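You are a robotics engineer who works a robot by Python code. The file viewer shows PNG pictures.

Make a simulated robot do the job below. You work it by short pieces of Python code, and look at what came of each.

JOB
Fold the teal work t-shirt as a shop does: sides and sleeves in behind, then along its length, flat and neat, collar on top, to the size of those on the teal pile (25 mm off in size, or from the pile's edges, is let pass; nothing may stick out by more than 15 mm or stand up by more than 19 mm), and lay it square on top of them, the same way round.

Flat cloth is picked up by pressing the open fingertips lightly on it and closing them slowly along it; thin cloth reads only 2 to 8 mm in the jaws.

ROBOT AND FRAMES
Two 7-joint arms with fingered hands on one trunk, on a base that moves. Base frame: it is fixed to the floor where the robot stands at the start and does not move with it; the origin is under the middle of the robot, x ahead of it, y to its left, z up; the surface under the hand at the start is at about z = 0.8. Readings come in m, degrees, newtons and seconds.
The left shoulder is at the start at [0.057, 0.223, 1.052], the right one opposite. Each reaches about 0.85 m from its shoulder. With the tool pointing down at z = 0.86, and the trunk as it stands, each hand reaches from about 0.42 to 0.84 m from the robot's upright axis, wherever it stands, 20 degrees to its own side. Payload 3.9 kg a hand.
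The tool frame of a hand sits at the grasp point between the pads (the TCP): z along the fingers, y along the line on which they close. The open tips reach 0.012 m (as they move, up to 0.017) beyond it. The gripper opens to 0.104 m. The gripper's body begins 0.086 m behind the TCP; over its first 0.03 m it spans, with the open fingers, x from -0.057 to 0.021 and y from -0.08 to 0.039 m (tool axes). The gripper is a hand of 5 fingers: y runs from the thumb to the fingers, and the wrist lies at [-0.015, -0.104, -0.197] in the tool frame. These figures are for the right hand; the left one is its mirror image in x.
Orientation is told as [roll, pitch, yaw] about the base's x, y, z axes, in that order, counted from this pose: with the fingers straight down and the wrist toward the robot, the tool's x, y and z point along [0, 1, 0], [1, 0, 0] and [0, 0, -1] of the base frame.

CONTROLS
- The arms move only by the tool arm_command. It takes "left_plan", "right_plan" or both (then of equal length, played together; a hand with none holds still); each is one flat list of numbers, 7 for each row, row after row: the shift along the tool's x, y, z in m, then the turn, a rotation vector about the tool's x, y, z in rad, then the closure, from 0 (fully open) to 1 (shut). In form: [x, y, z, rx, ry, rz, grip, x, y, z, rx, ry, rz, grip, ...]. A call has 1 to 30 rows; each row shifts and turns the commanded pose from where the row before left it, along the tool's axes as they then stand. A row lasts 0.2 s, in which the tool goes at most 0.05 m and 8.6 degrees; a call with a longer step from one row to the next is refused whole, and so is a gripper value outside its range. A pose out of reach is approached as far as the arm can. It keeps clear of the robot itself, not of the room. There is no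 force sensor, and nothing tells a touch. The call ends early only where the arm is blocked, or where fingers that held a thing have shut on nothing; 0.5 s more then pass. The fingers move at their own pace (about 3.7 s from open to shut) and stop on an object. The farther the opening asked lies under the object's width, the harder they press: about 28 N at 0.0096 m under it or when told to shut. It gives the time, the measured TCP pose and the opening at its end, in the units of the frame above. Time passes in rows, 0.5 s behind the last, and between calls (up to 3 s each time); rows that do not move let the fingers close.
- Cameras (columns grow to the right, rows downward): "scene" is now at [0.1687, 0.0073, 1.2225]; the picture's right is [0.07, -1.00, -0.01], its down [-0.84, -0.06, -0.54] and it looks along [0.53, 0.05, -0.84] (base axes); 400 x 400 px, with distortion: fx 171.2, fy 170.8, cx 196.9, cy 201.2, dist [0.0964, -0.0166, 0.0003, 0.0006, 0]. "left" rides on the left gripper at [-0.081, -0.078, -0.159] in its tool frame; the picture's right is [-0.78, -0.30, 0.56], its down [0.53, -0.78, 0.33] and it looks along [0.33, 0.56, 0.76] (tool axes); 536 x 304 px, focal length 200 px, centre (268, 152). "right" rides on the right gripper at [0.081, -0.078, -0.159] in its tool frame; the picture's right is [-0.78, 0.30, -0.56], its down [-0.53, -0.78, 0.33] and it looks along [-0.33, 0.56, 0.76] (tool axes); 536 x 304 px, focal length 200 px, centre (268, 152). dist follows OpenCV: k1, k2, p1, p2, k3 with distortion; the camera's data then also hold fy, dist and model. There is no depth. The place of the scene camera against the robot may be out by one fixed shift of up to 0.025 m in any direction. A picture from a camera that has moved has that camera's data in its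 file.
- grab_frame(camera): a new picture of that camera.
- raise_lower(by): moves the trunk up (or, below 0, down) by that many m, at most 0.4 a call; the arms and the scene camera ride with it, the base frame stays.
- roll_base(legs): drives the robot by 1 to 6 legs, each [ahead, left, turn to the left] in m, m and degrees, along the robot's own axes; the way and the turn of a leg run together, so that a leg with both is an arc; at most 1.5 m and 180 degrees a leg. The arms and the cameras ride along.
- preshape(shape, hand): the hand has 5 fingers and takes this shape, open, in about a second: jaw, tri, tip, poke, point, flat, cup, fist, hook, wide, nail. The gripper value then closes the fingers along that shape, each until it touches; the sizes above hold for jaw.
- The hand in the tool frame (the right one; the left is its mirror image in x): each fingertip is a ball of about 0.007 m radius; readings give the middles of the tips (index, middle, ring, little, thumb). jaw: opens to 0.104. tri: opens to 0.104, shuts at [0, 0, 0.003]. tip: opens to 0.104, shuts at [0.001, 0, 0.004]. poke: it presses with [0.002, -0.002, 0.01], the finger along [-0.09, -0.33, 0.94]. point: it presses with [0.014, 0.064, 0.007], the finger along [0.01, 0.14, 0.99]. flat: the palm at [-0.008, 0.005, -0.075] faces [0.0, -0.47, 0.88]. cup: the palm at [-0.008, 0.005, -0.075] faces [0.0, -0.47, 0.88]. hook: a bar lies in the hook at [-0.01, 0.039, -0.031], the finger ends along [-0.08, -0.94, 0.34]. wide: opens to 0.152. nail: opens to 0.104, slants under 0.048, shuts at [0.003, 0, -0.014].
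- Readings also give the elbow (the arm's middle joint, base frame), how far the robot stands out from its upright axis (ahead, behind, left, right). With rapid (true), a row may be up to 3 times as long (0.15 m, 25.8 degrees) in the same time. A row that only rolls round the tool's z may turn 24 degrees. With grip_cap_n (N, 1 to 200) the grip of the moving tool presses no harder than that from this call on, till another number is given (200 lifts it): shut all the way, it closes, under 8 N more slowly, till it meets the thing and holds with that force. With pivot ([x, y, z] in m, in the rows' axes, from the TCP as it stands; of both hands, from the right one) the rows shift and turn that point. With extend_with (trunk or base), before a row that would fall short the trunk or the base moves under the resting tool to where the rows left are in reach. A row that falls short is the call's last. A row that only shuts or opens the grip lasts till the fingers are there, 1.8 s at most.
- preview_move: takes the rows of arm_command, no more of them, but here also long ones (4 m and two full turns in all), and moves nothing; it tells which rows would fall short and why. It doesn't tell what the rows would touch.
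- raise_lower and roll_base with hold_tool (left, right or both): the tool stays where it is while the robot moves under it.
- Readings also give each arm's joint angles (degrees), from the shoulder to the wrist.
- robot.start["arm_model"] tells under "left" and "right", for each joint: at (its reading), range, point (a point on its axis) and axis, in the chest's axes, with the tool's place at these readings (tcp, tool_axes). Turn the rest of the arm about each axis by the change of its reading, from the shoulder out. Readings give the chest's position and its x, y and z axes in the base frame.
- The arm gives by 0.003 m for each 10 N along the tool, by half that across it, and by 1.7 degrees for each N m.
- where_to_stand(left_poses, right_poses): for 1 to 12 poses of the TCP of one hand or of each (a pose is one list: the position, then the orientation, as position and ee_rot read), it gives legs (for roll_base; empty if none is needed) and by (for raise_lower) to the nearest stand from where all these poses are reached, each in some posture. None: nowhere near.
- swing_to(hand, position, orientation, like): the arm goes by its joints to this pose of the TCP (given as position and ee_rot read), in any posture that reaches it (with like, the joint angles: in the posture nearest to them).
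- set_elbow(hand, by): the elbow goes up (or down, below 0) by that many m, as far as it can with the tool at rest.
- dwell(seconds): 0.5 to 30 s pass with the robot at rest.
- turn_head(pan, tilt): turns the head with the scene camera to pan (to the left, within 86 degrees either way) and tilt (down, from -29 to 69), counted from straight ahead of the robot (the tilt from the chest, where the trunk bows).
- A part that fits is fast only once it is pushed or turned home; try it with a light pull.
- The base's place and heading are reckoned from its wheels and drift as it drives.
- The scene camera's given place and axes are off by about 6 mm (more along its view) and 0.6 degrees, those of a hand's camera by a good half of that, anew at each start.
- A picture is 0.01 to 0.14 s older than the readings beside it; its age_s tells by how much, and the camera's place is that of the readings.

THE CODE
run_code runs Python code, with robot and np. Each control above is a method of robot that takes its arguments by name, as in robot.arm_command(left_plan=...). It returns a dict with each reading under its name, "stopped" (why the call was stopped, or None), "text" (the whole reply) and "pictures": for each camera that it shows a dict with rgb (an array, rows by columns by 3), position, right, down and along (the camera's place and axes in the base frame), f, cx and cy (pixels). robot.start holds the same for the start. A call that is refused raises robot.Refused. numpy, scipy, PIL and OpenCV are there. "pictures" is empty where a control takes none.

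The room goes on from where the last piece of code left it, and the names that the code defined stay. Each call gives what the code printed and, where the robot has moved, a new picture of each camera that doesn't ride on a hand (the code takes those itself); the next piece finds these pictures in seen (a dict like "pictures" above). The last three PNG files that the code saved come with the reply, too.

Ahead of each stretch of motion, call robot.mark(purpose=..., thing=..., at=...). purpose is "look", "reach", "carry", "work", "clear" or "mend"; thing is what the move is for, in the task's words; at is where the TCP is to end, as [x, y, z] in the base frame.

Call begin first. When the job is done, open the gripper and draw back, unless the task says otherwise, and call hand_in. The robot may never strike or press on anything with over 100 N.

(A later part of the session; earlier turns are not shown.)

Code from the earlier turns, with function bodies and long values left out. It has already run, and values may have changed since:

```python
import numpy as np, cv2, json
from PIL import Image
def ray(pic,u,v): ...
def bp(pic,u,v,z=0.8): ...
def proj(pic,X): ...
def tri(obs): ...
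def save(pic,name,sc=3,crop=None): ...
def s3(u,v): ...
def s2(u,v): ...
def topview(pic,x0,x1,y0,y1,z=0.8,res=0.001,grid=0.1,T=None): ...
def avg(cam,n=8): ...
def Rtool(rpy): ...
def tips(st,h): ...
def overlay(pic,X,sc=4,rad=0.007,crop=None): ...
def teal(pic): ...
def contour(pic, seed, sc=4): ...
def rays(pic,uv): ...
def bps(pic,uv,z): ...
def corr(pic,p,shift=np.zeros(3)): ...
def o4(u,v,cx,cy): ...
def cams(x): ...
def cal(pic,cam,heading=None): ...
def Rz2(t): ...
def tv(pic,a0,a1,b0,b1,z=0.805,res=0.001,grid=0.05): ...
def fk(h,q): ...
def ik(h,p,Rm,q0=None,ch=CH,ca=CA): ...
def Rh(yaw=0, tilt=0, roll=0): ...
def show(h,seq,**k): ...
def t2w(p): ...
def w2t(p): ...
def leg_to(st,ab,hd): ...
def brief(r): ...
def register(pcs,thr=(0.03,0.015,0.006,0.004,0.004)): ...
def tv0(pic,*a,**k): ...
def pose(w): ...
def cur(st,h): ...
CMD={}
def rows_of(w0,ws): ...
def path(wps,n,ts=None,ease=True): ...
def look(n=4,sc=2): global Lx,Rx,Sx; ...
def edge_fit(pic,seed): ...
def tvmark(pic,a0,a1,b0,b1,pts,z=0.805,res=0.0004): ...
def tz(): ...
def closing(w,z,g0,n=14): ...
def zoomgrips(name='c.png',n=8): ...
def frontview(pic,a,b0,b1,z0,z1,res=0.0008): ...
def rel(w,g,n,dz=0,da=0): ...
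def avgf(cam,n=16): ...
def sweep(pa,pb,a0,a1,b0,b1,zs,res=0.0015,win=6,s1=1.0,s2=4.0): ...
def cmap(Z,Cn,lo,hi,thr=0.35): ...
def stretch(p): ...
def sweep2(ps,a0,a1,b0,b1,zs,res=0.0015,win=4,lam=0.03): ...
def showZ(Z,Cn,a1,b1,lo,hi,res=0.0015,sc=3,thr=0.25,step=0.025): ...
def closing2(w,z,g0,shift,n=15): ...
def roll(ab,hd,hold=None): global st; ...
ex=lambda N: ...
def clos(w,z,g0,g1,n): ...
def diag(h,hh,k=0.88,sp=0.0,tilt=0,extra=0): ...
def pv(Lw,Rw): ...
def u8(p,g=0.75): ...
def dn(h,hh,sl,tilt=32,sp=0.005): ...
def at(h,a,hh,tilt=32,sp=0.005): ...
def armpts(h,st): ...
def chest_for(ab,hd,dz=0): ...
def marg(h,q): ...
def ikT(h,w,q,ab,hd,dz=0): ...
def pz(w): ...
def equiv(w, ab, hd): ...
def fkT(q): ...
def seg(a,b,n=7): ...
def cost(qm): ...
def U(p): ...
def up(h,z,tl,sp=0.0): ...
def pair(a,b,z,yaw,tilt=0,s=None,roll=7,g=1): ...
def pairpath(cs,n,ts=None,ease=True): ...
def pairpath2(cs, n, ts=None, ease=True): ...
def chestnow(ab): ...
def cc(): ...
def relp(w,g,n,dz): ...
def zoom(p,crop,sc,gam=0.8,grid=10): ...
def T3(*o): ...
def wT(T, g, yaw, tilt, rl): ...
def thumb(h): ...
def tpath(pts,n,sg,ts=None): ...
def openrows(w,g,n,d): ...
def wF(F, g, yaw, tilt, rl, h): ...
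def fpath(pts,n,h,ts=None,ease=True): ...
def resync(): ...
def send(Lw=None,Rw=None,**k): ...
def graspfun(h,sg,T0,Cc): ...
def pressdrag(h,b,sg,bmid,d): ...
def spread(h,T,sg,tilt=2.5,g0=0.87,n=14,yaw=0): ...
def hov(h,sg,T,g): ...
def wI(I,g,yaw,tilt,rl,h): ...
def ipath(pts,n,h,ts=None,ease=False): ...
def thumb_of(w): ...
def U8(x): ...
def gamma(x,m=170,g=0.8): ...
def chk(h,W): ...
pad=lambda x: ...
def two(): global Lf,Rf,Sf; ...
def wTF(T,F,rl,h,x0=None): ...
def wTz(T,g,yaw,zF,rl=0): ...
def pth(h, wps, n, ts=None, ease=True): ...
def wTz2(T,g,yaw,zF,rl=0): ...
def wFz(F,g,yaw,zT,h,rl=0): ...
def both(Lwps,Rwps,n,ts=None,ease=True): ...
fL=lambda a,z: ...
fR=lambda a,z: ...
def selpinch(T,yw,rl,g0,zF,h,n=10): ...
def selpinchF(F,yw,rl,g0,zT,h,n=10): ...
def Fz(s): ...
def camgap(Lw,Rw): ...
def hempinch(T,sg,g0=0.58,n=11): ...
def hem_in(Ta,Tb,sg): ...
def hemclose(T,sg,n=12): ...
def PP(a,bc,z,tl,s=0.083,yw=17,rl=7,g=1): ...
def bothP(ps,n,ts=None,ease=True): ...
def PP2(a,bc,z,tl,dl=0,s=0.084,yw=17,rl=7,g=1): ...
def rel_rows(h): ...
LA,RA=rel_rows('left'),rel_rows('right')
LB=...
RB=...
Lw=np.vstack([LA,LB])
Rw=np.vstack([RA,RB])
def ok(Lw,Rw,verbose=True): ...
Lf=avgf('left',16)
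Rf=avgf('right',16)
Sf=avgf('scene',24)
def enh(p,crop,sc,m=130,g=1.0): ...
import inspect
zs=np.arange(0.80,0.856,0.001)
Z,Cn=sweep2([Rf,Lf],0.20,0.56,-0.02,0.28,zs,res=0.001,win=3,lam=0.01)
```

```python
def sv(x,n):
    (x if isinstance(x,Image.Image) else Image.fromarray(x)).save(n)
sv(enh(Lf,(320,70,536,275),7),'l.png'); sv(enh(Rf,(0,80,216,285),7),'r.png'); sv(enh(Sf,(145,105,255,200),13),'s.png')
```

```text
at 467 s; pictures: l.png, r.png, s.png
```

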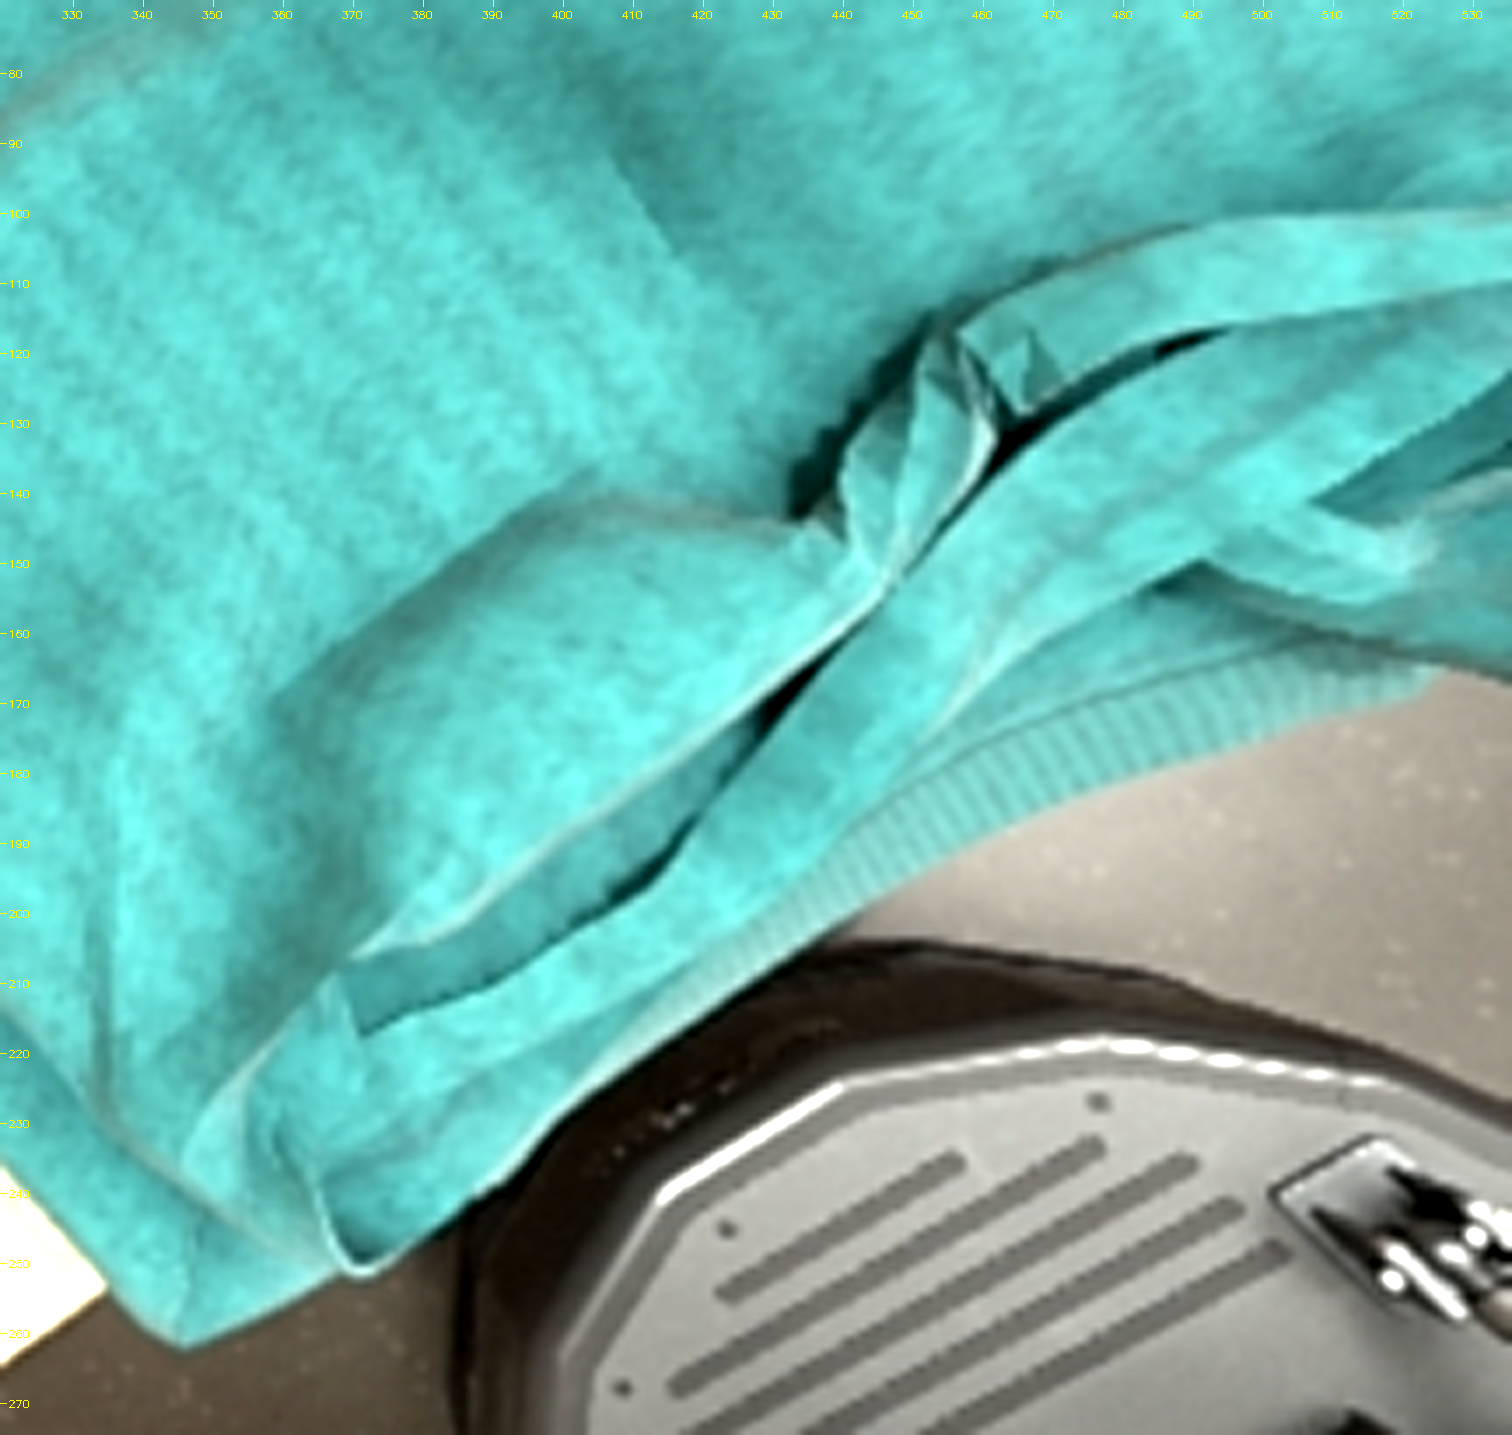

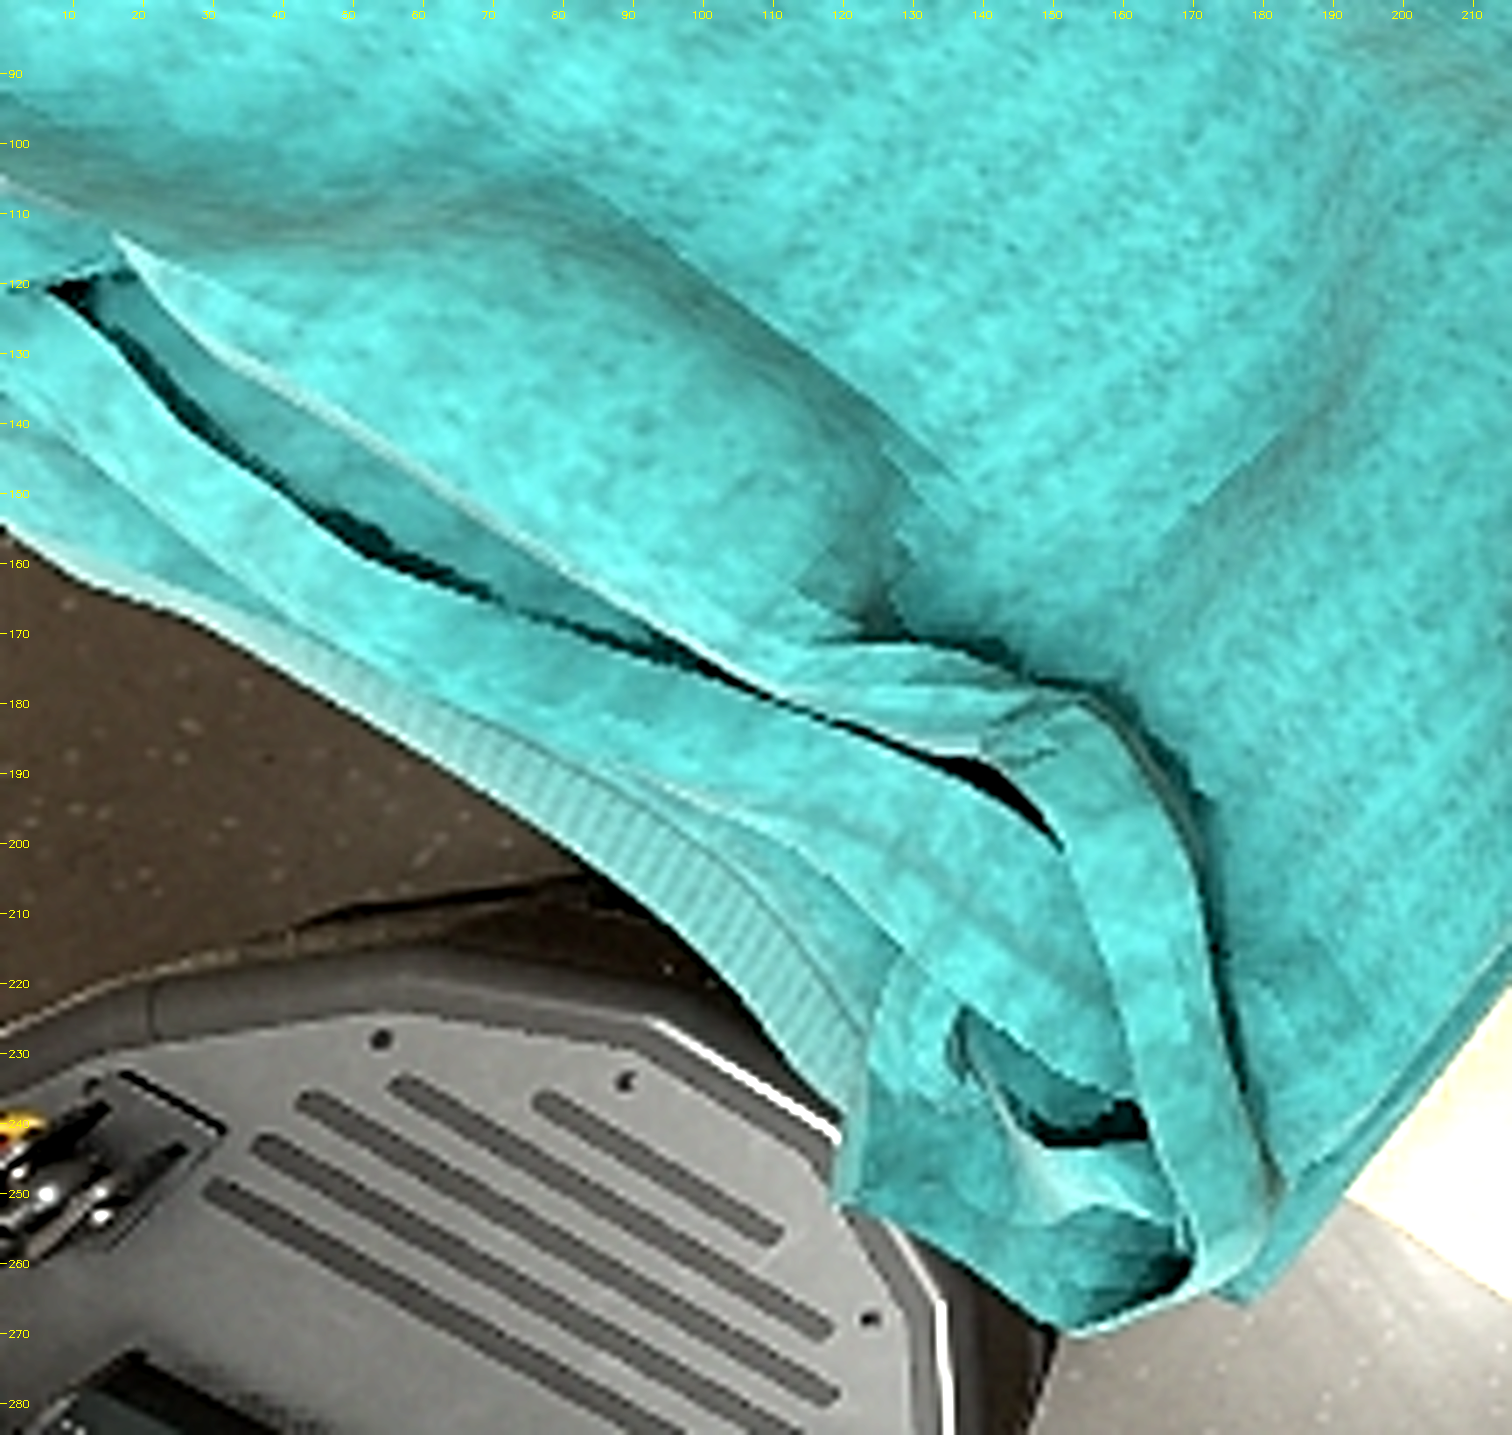

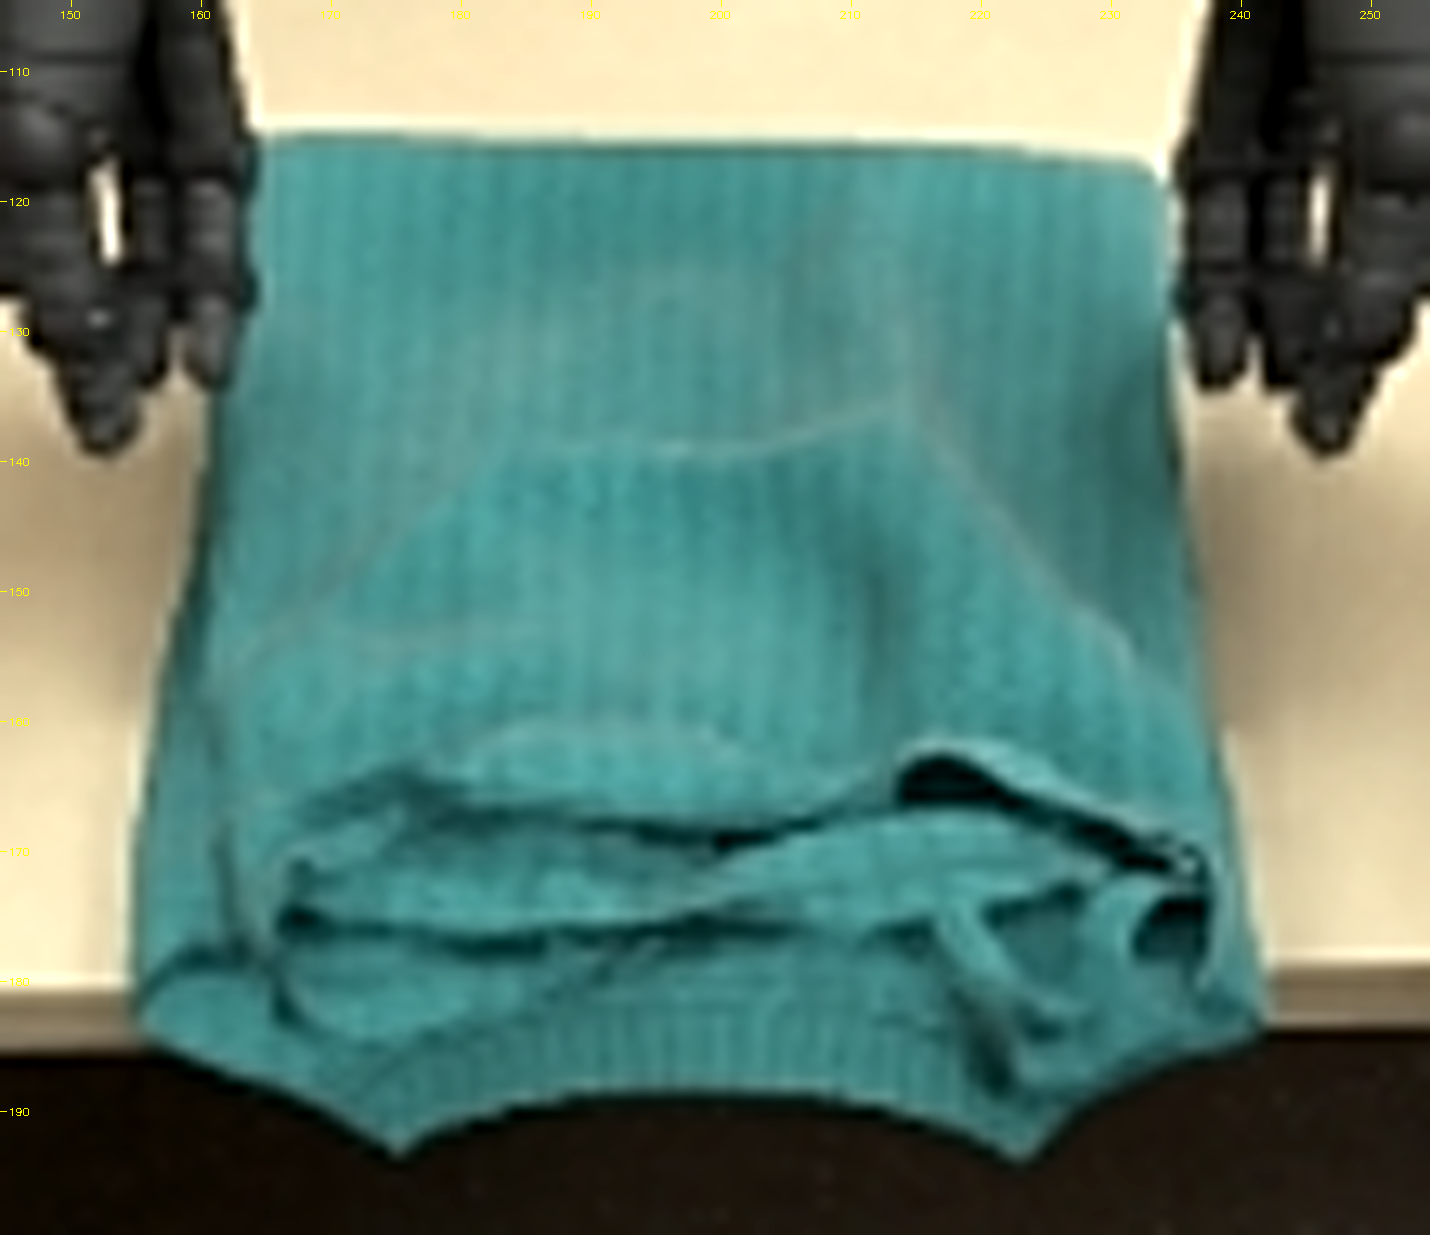

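```python
yw,tl,rl=-20,-12,-4
S=[[0.425,0.132,0.8275,0,yw,tl,rl],[0.31,0.134,0.8270,0,yw,tl,rl],[0.255,0.137,0.8300,0,yw,tl,rl],[0.205,0.138,0.8300,0,yw,tl,rl],[0.19,0.14,0.85,0,yw,tl,rl]]
w0=wF(S[0][:3],0,yw,tl,rl,'left')
A=pth('left',[w0+[0.012,0.02,0.035,0,0,0,0.1],w0+[0.008,0,0.006,0,0,0,0]],12)
B=fpath([[0.433,0.132,0.8335,0,yw,tl,rl]]+S,24,'left',ease=False)
print(np.round(w0,3),camgap(np.vstack([A,B]),[CMD['right']]*(len(A)+len(B))))
print(ok(A,None))
sav=CMD['left'].copy()
print(robot.preview_move(left_plan=rows_of(CMD['left'],np.vstack([A[3::4],B[1::2]])))['text'][:300])
```

```text
[  0.371   0.149   0.844 -20.    -12.     -4.      0.   ] 0.058
12 [(np.float64(0.0141), np.float64(2.55))] 1 every row is in reach
True
every row is in reach
left fingertips at the last pose, as now bent (base frame): [[0.193, 0.092, 0.857], [0.203, 0.106, 0.856], [0.214, 0.119, 0.858], [0.226, 0.129, 0.869], [0.156, 0.126, 0.868]]
at 467 s; pictures: scene
```

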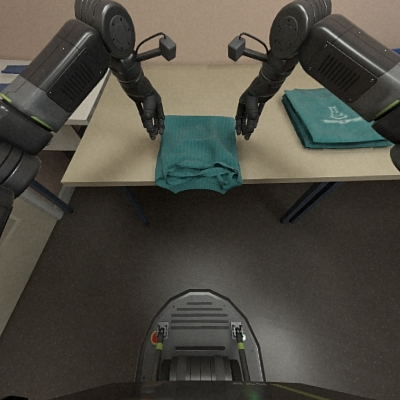

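```python
yw,tl,rl=-27,-12,-6
S=[[0.425,0.132,0.8280,0,yw,tl,rl],[0.31,0.134,0.8275,0,yw,tl,rl],[0.255,0.137,0.8305,0,yw,tl,rl],[0.205,0.138,0.8305,0,yw,tl,rl],[0.19,0.14,0.85,0,yw,tl,rl]]
w0=wF(S[0][:3],0,yw,tl,rl,'left')
A=pth('left',[w0+[0.012,0.02,0.035,0,0,0,0.1],w0+[0.008,0,0.006,0,0,0,0]],12)
B=fpath([[0.433,0.132,0.834,0,yw,tl,rl]]+S,24,'left',ease=False)
cg=camgap(np.vstack([A,B]),[CMD['right']]*(len(A)+len(B))); print(cg)
if cg>0.065 and ok(A,None):
    robot.mark(purpose='work',thing='teal work t-shirt (smooth the top layer toward the hem)',at=t2w(B[-1][:3]).tolist())
    send(A,None)
    if ok(B,None): send(B,None)
two()
sv(enh(Sf,(145,105,255,200),13),'s.png'); sv(enh(Rf,(0,80,216,285),7),'r.png'); sv(enh(Lf,(200,0,536,304),4),'l.png')
```

```text
0.073
12 [(np.float64(0.0136), np.float64(3.49))] 1 every row is in reach
t 470.7 stopped None base [-0.2179, 0.1924, -16.9] chest [-0.2015, 0.185, 1.0608]
  left [0.3815 0.1563 0.8501] [-6.1, 11.9, np.float64(-26.7)] gap 0.104 q [86.8, 12.1, -61.7, 59.6, 64.3, -79.2, 16.9]
  right [ 0.344  -0.0051  0.8929] [5.3, 21.9, np.float64(10.1)] gap 0.0365 q [95.8, 25.4, -71.7, 69.3, 76.3, -89.2, 34.2]
24 [(np.float64(0.0127), np.float64(0.0))] 1 every row is in reach
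t 476.1 stopped None base [-0.2179, 0.1924, -16.9] chest [-0.2021, 0.1856, 1.0606]
  left [0.1378 0.1649 0.8655] [-6.1, 11.9, np.float64(-26.7)] gap 0.104 q [76.8, 30.8, -60.1, 124.0, 63.8, -96.9, 56.8]
  right [ 0.3441 -0.005   0.8925] [5.3, 21.9, np.float64(10.1)] gap 0.0365 q [95.8, 25.3, -71.7, 69.0, 76.3, -89.1, 34.0]
at 476 s; pictures: scene, s.png, r.png, l.png
```

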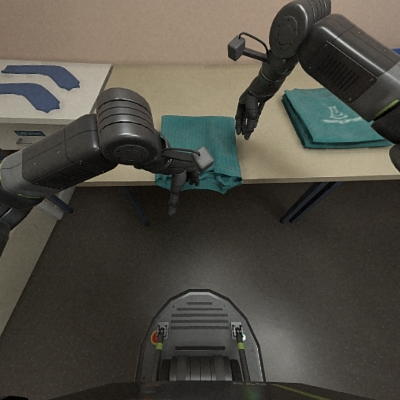

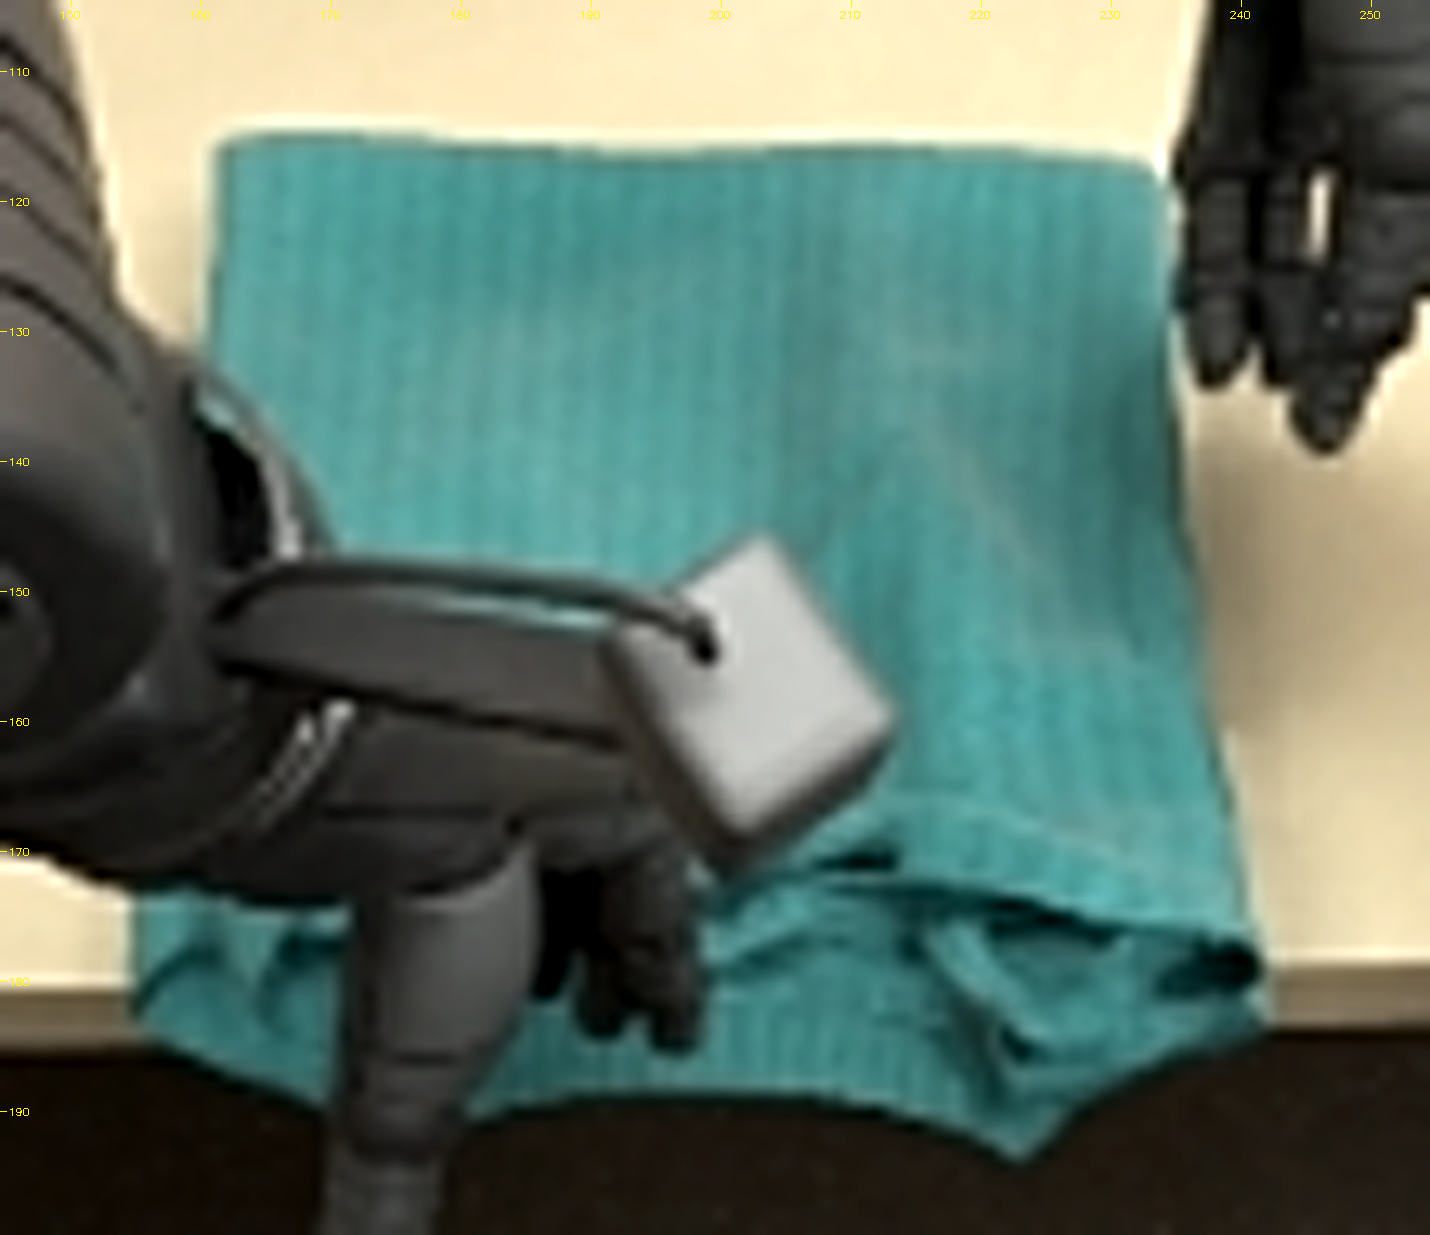

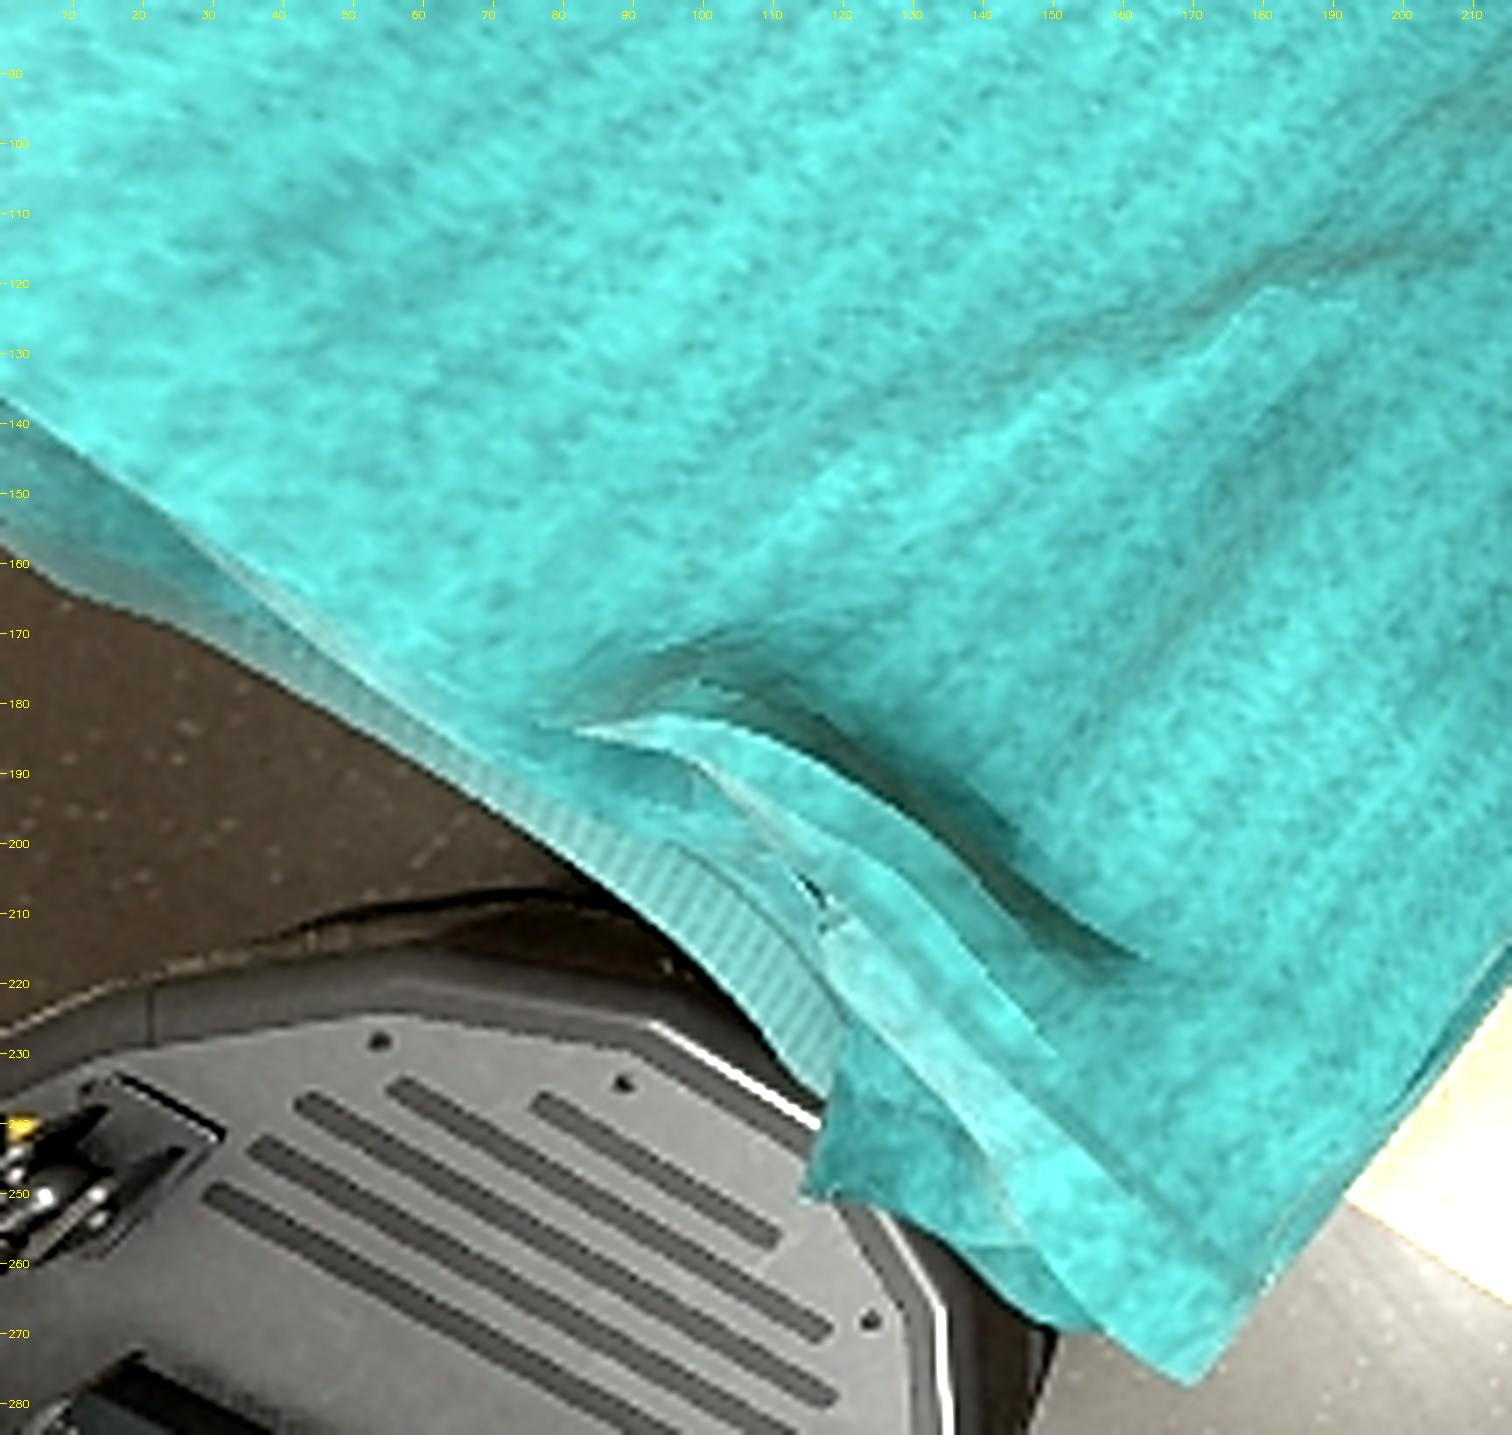

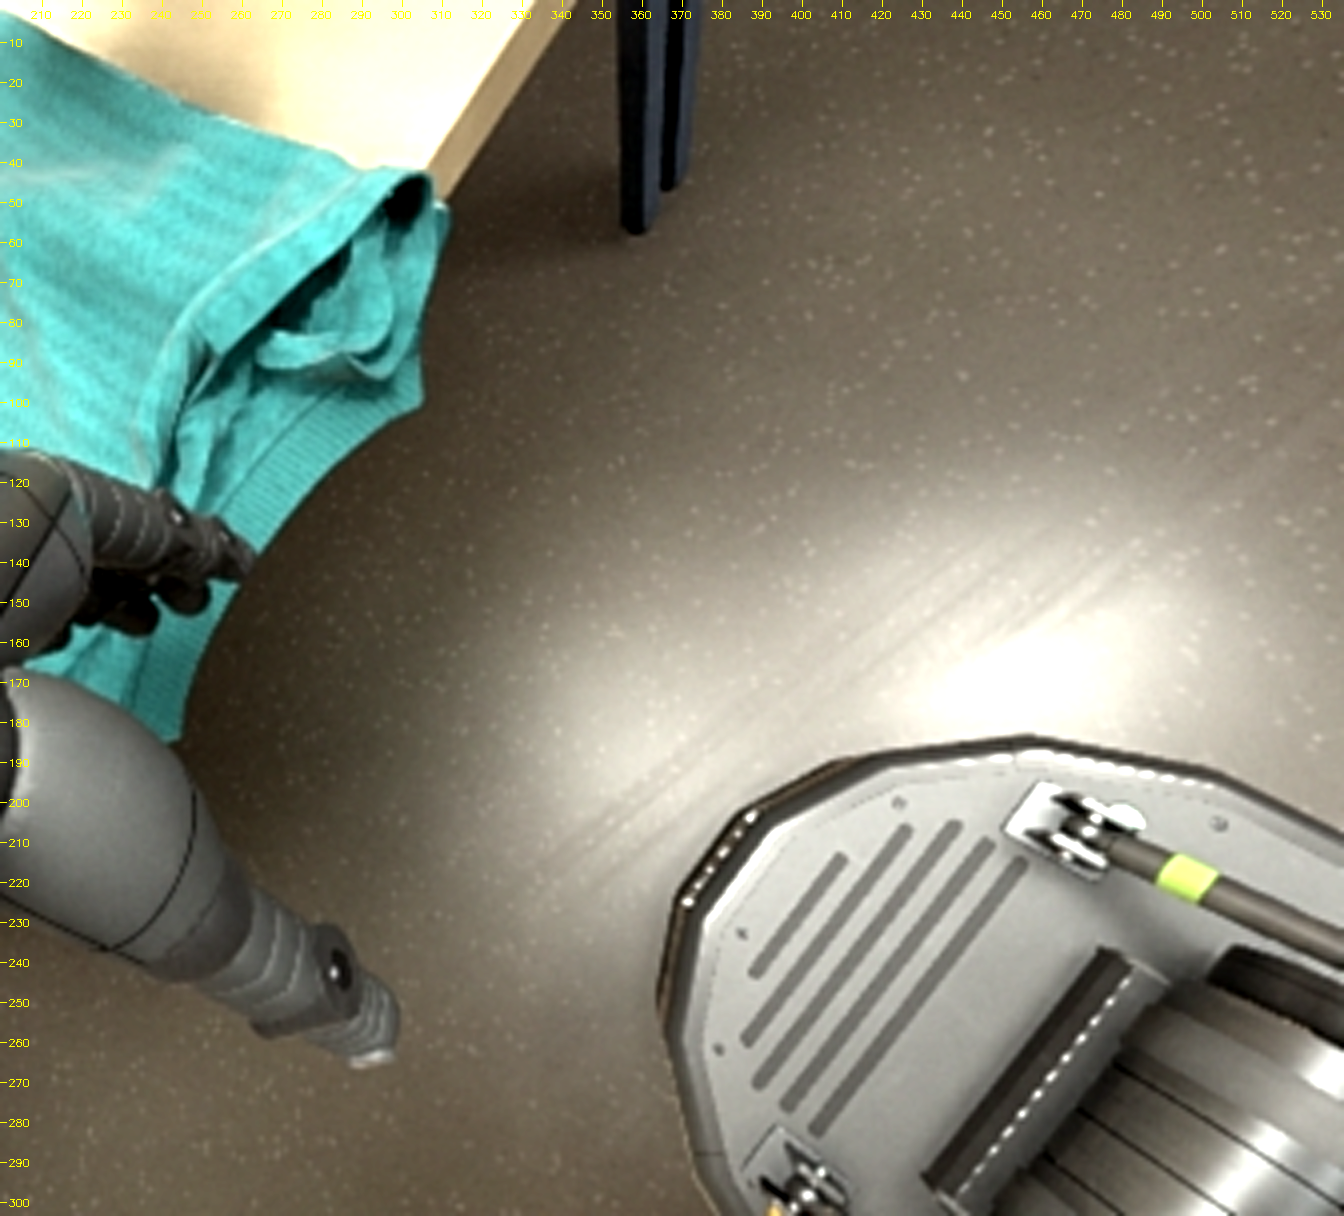

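```python
Z,Cn=sweep2([Rf,Lf],0.20,0.50,-0.02,0.22,zs,res=0.001,win=4,lam=0.01)
Image.fromarray(showZ(Z,Cn,0.50,0.22,0.81,0.845,res=0.001,sc=4,step=0.0125,thr=0.2)).save('z.png')
sv(enh(Lf,(0,0,330,200),5),'l.png')
```

```text
at 476 s; pictures: z.png, l.png
```

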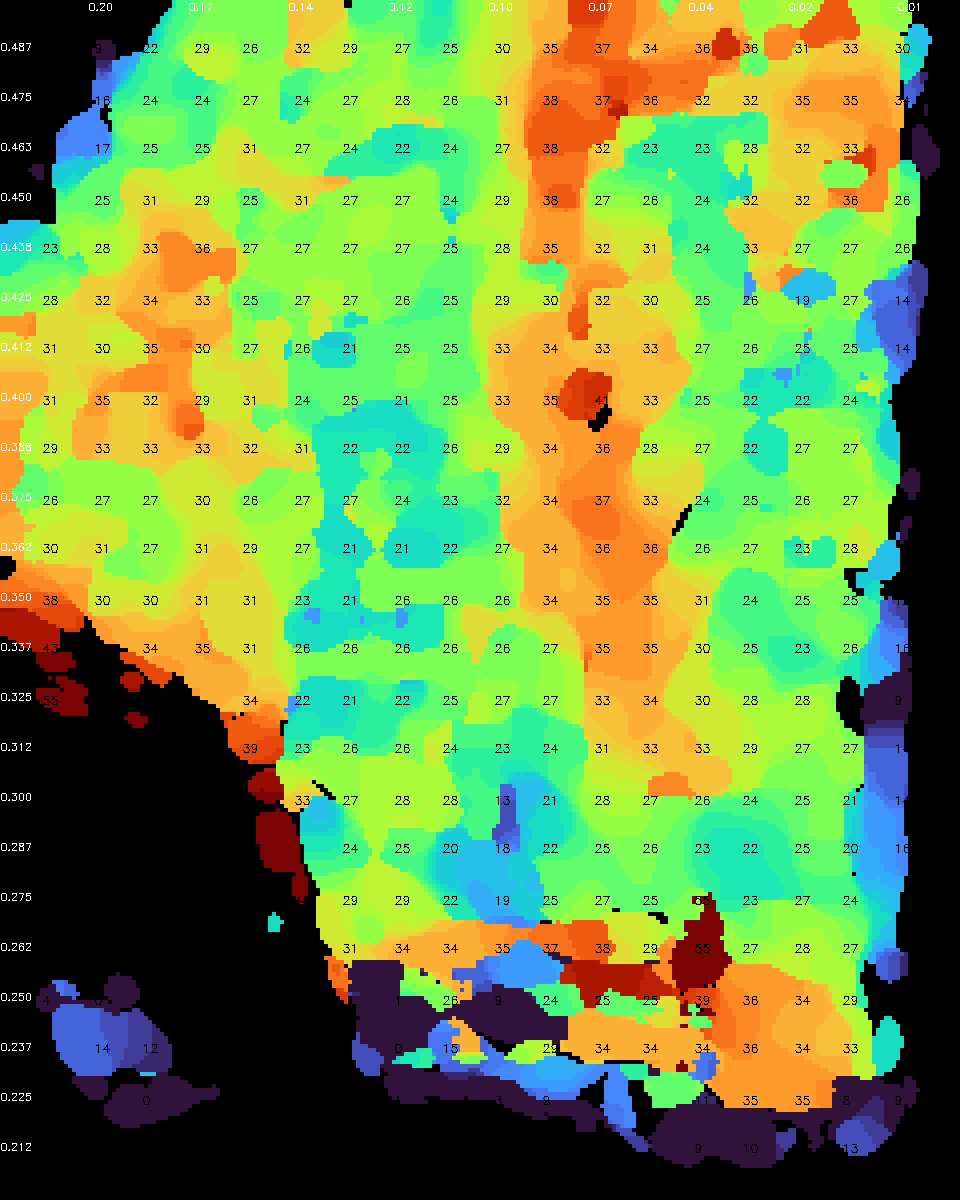

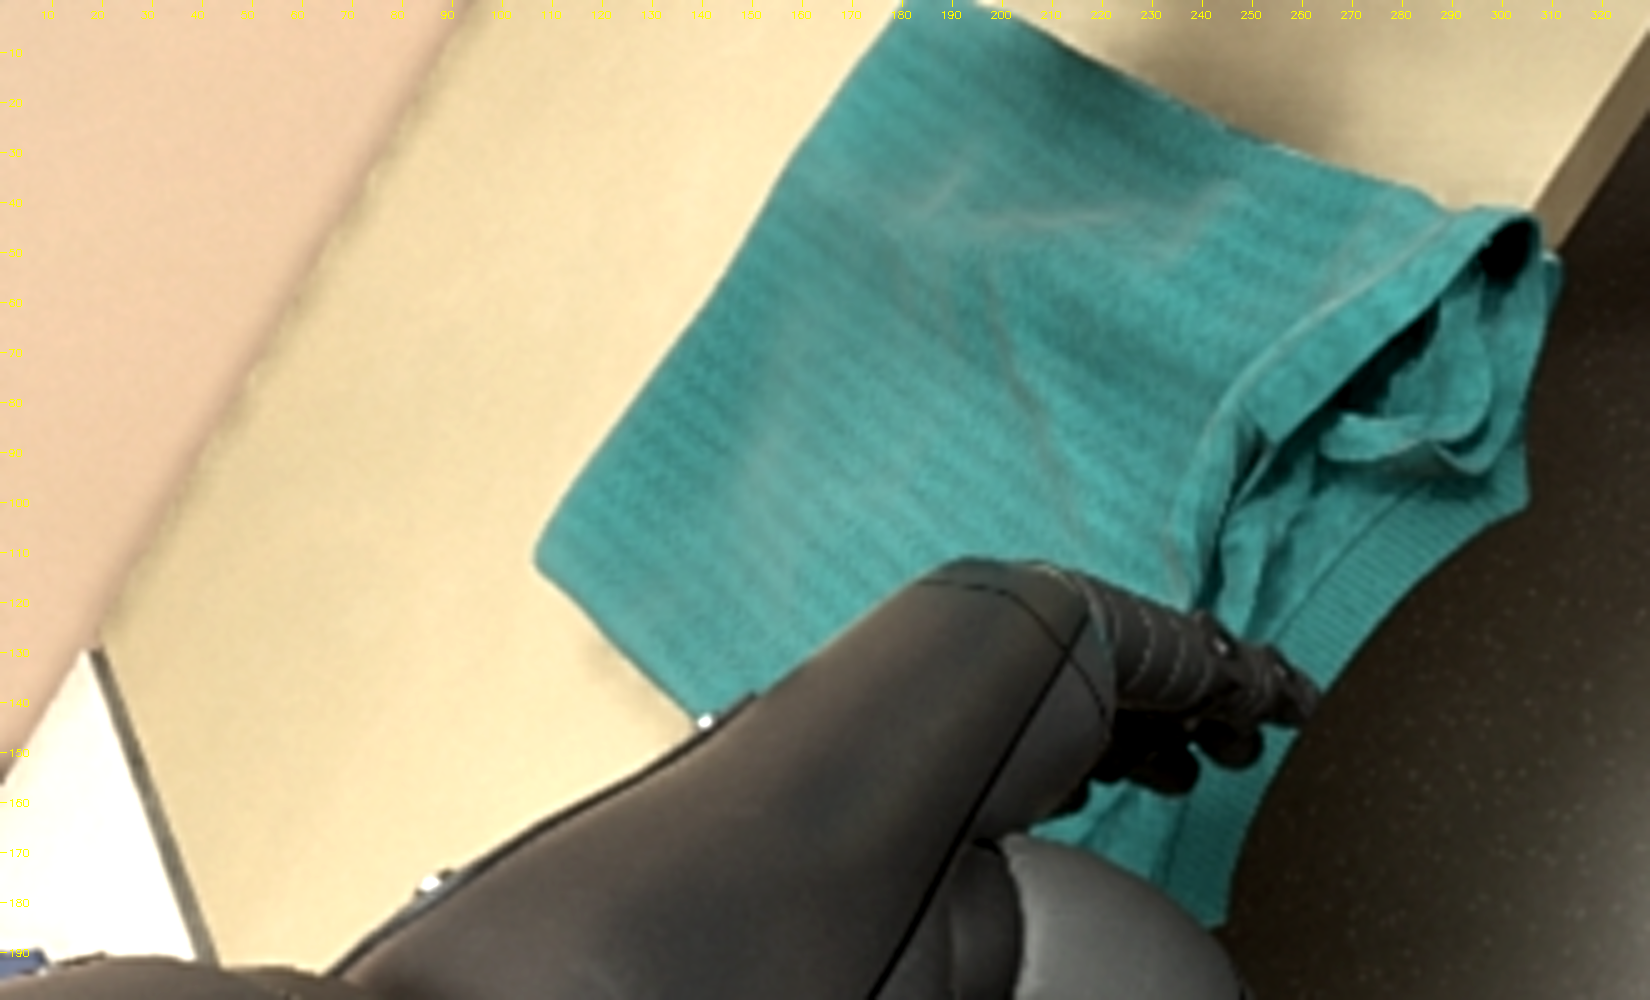

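```python
A=pth('left',[[0.22,0.22,0.90,-18,-17,-5,0.2],[0.335,0.255,0.893,-10,-22,-5,0.45]],10)
if ok(A,None):
    robot.mark(purpose='reach',thing='teal work t-shirt (left lane of the top layer)',at=t2w(A[-1][:3]).tolist())
    send(A,None)
two()
Z,Cn=sweep2([Rf,Lf],0.19,0.55,-0.02,0.28,zs,res=0.001,win=3,lam=0.01)
Image.fromarray(showZ(Z,Cn,0.55,0.28,0.81,0.845,res=0.001,sc=4,step=0.0125)).save('z.png')
sv(enh(Sf,(145,105,255,200),13),'s.png'); sv(enh(Lf,(280,70,536,304),6),'l.png')
```

```text
10 [(np.float64(0.0284), np.float64(2.62))] 1 every row is in reach
t 478.6 stopped None base [-0.2179, 0.1924, -16.9] chest [-0.2015, 0.1855, 1.061]
  left [0.3347 0.2559 0.8931] [-5.1, 21.8, np.float64(-10.0)] gap 0.055 q [88.6, 24.5, -58.8, 72.5, 67.0, -96.5, 32.9]
  right [ 0.344  -0.0048  0.8927] [5.3, 21.9, np.float64(10.1)] gap 0.0365 q [95.7, 25.4, -71.7, 69.2, 76.3, -89.1, 34.2]
at 479 s; pictures: scene, z.png, s.png, l.png
```

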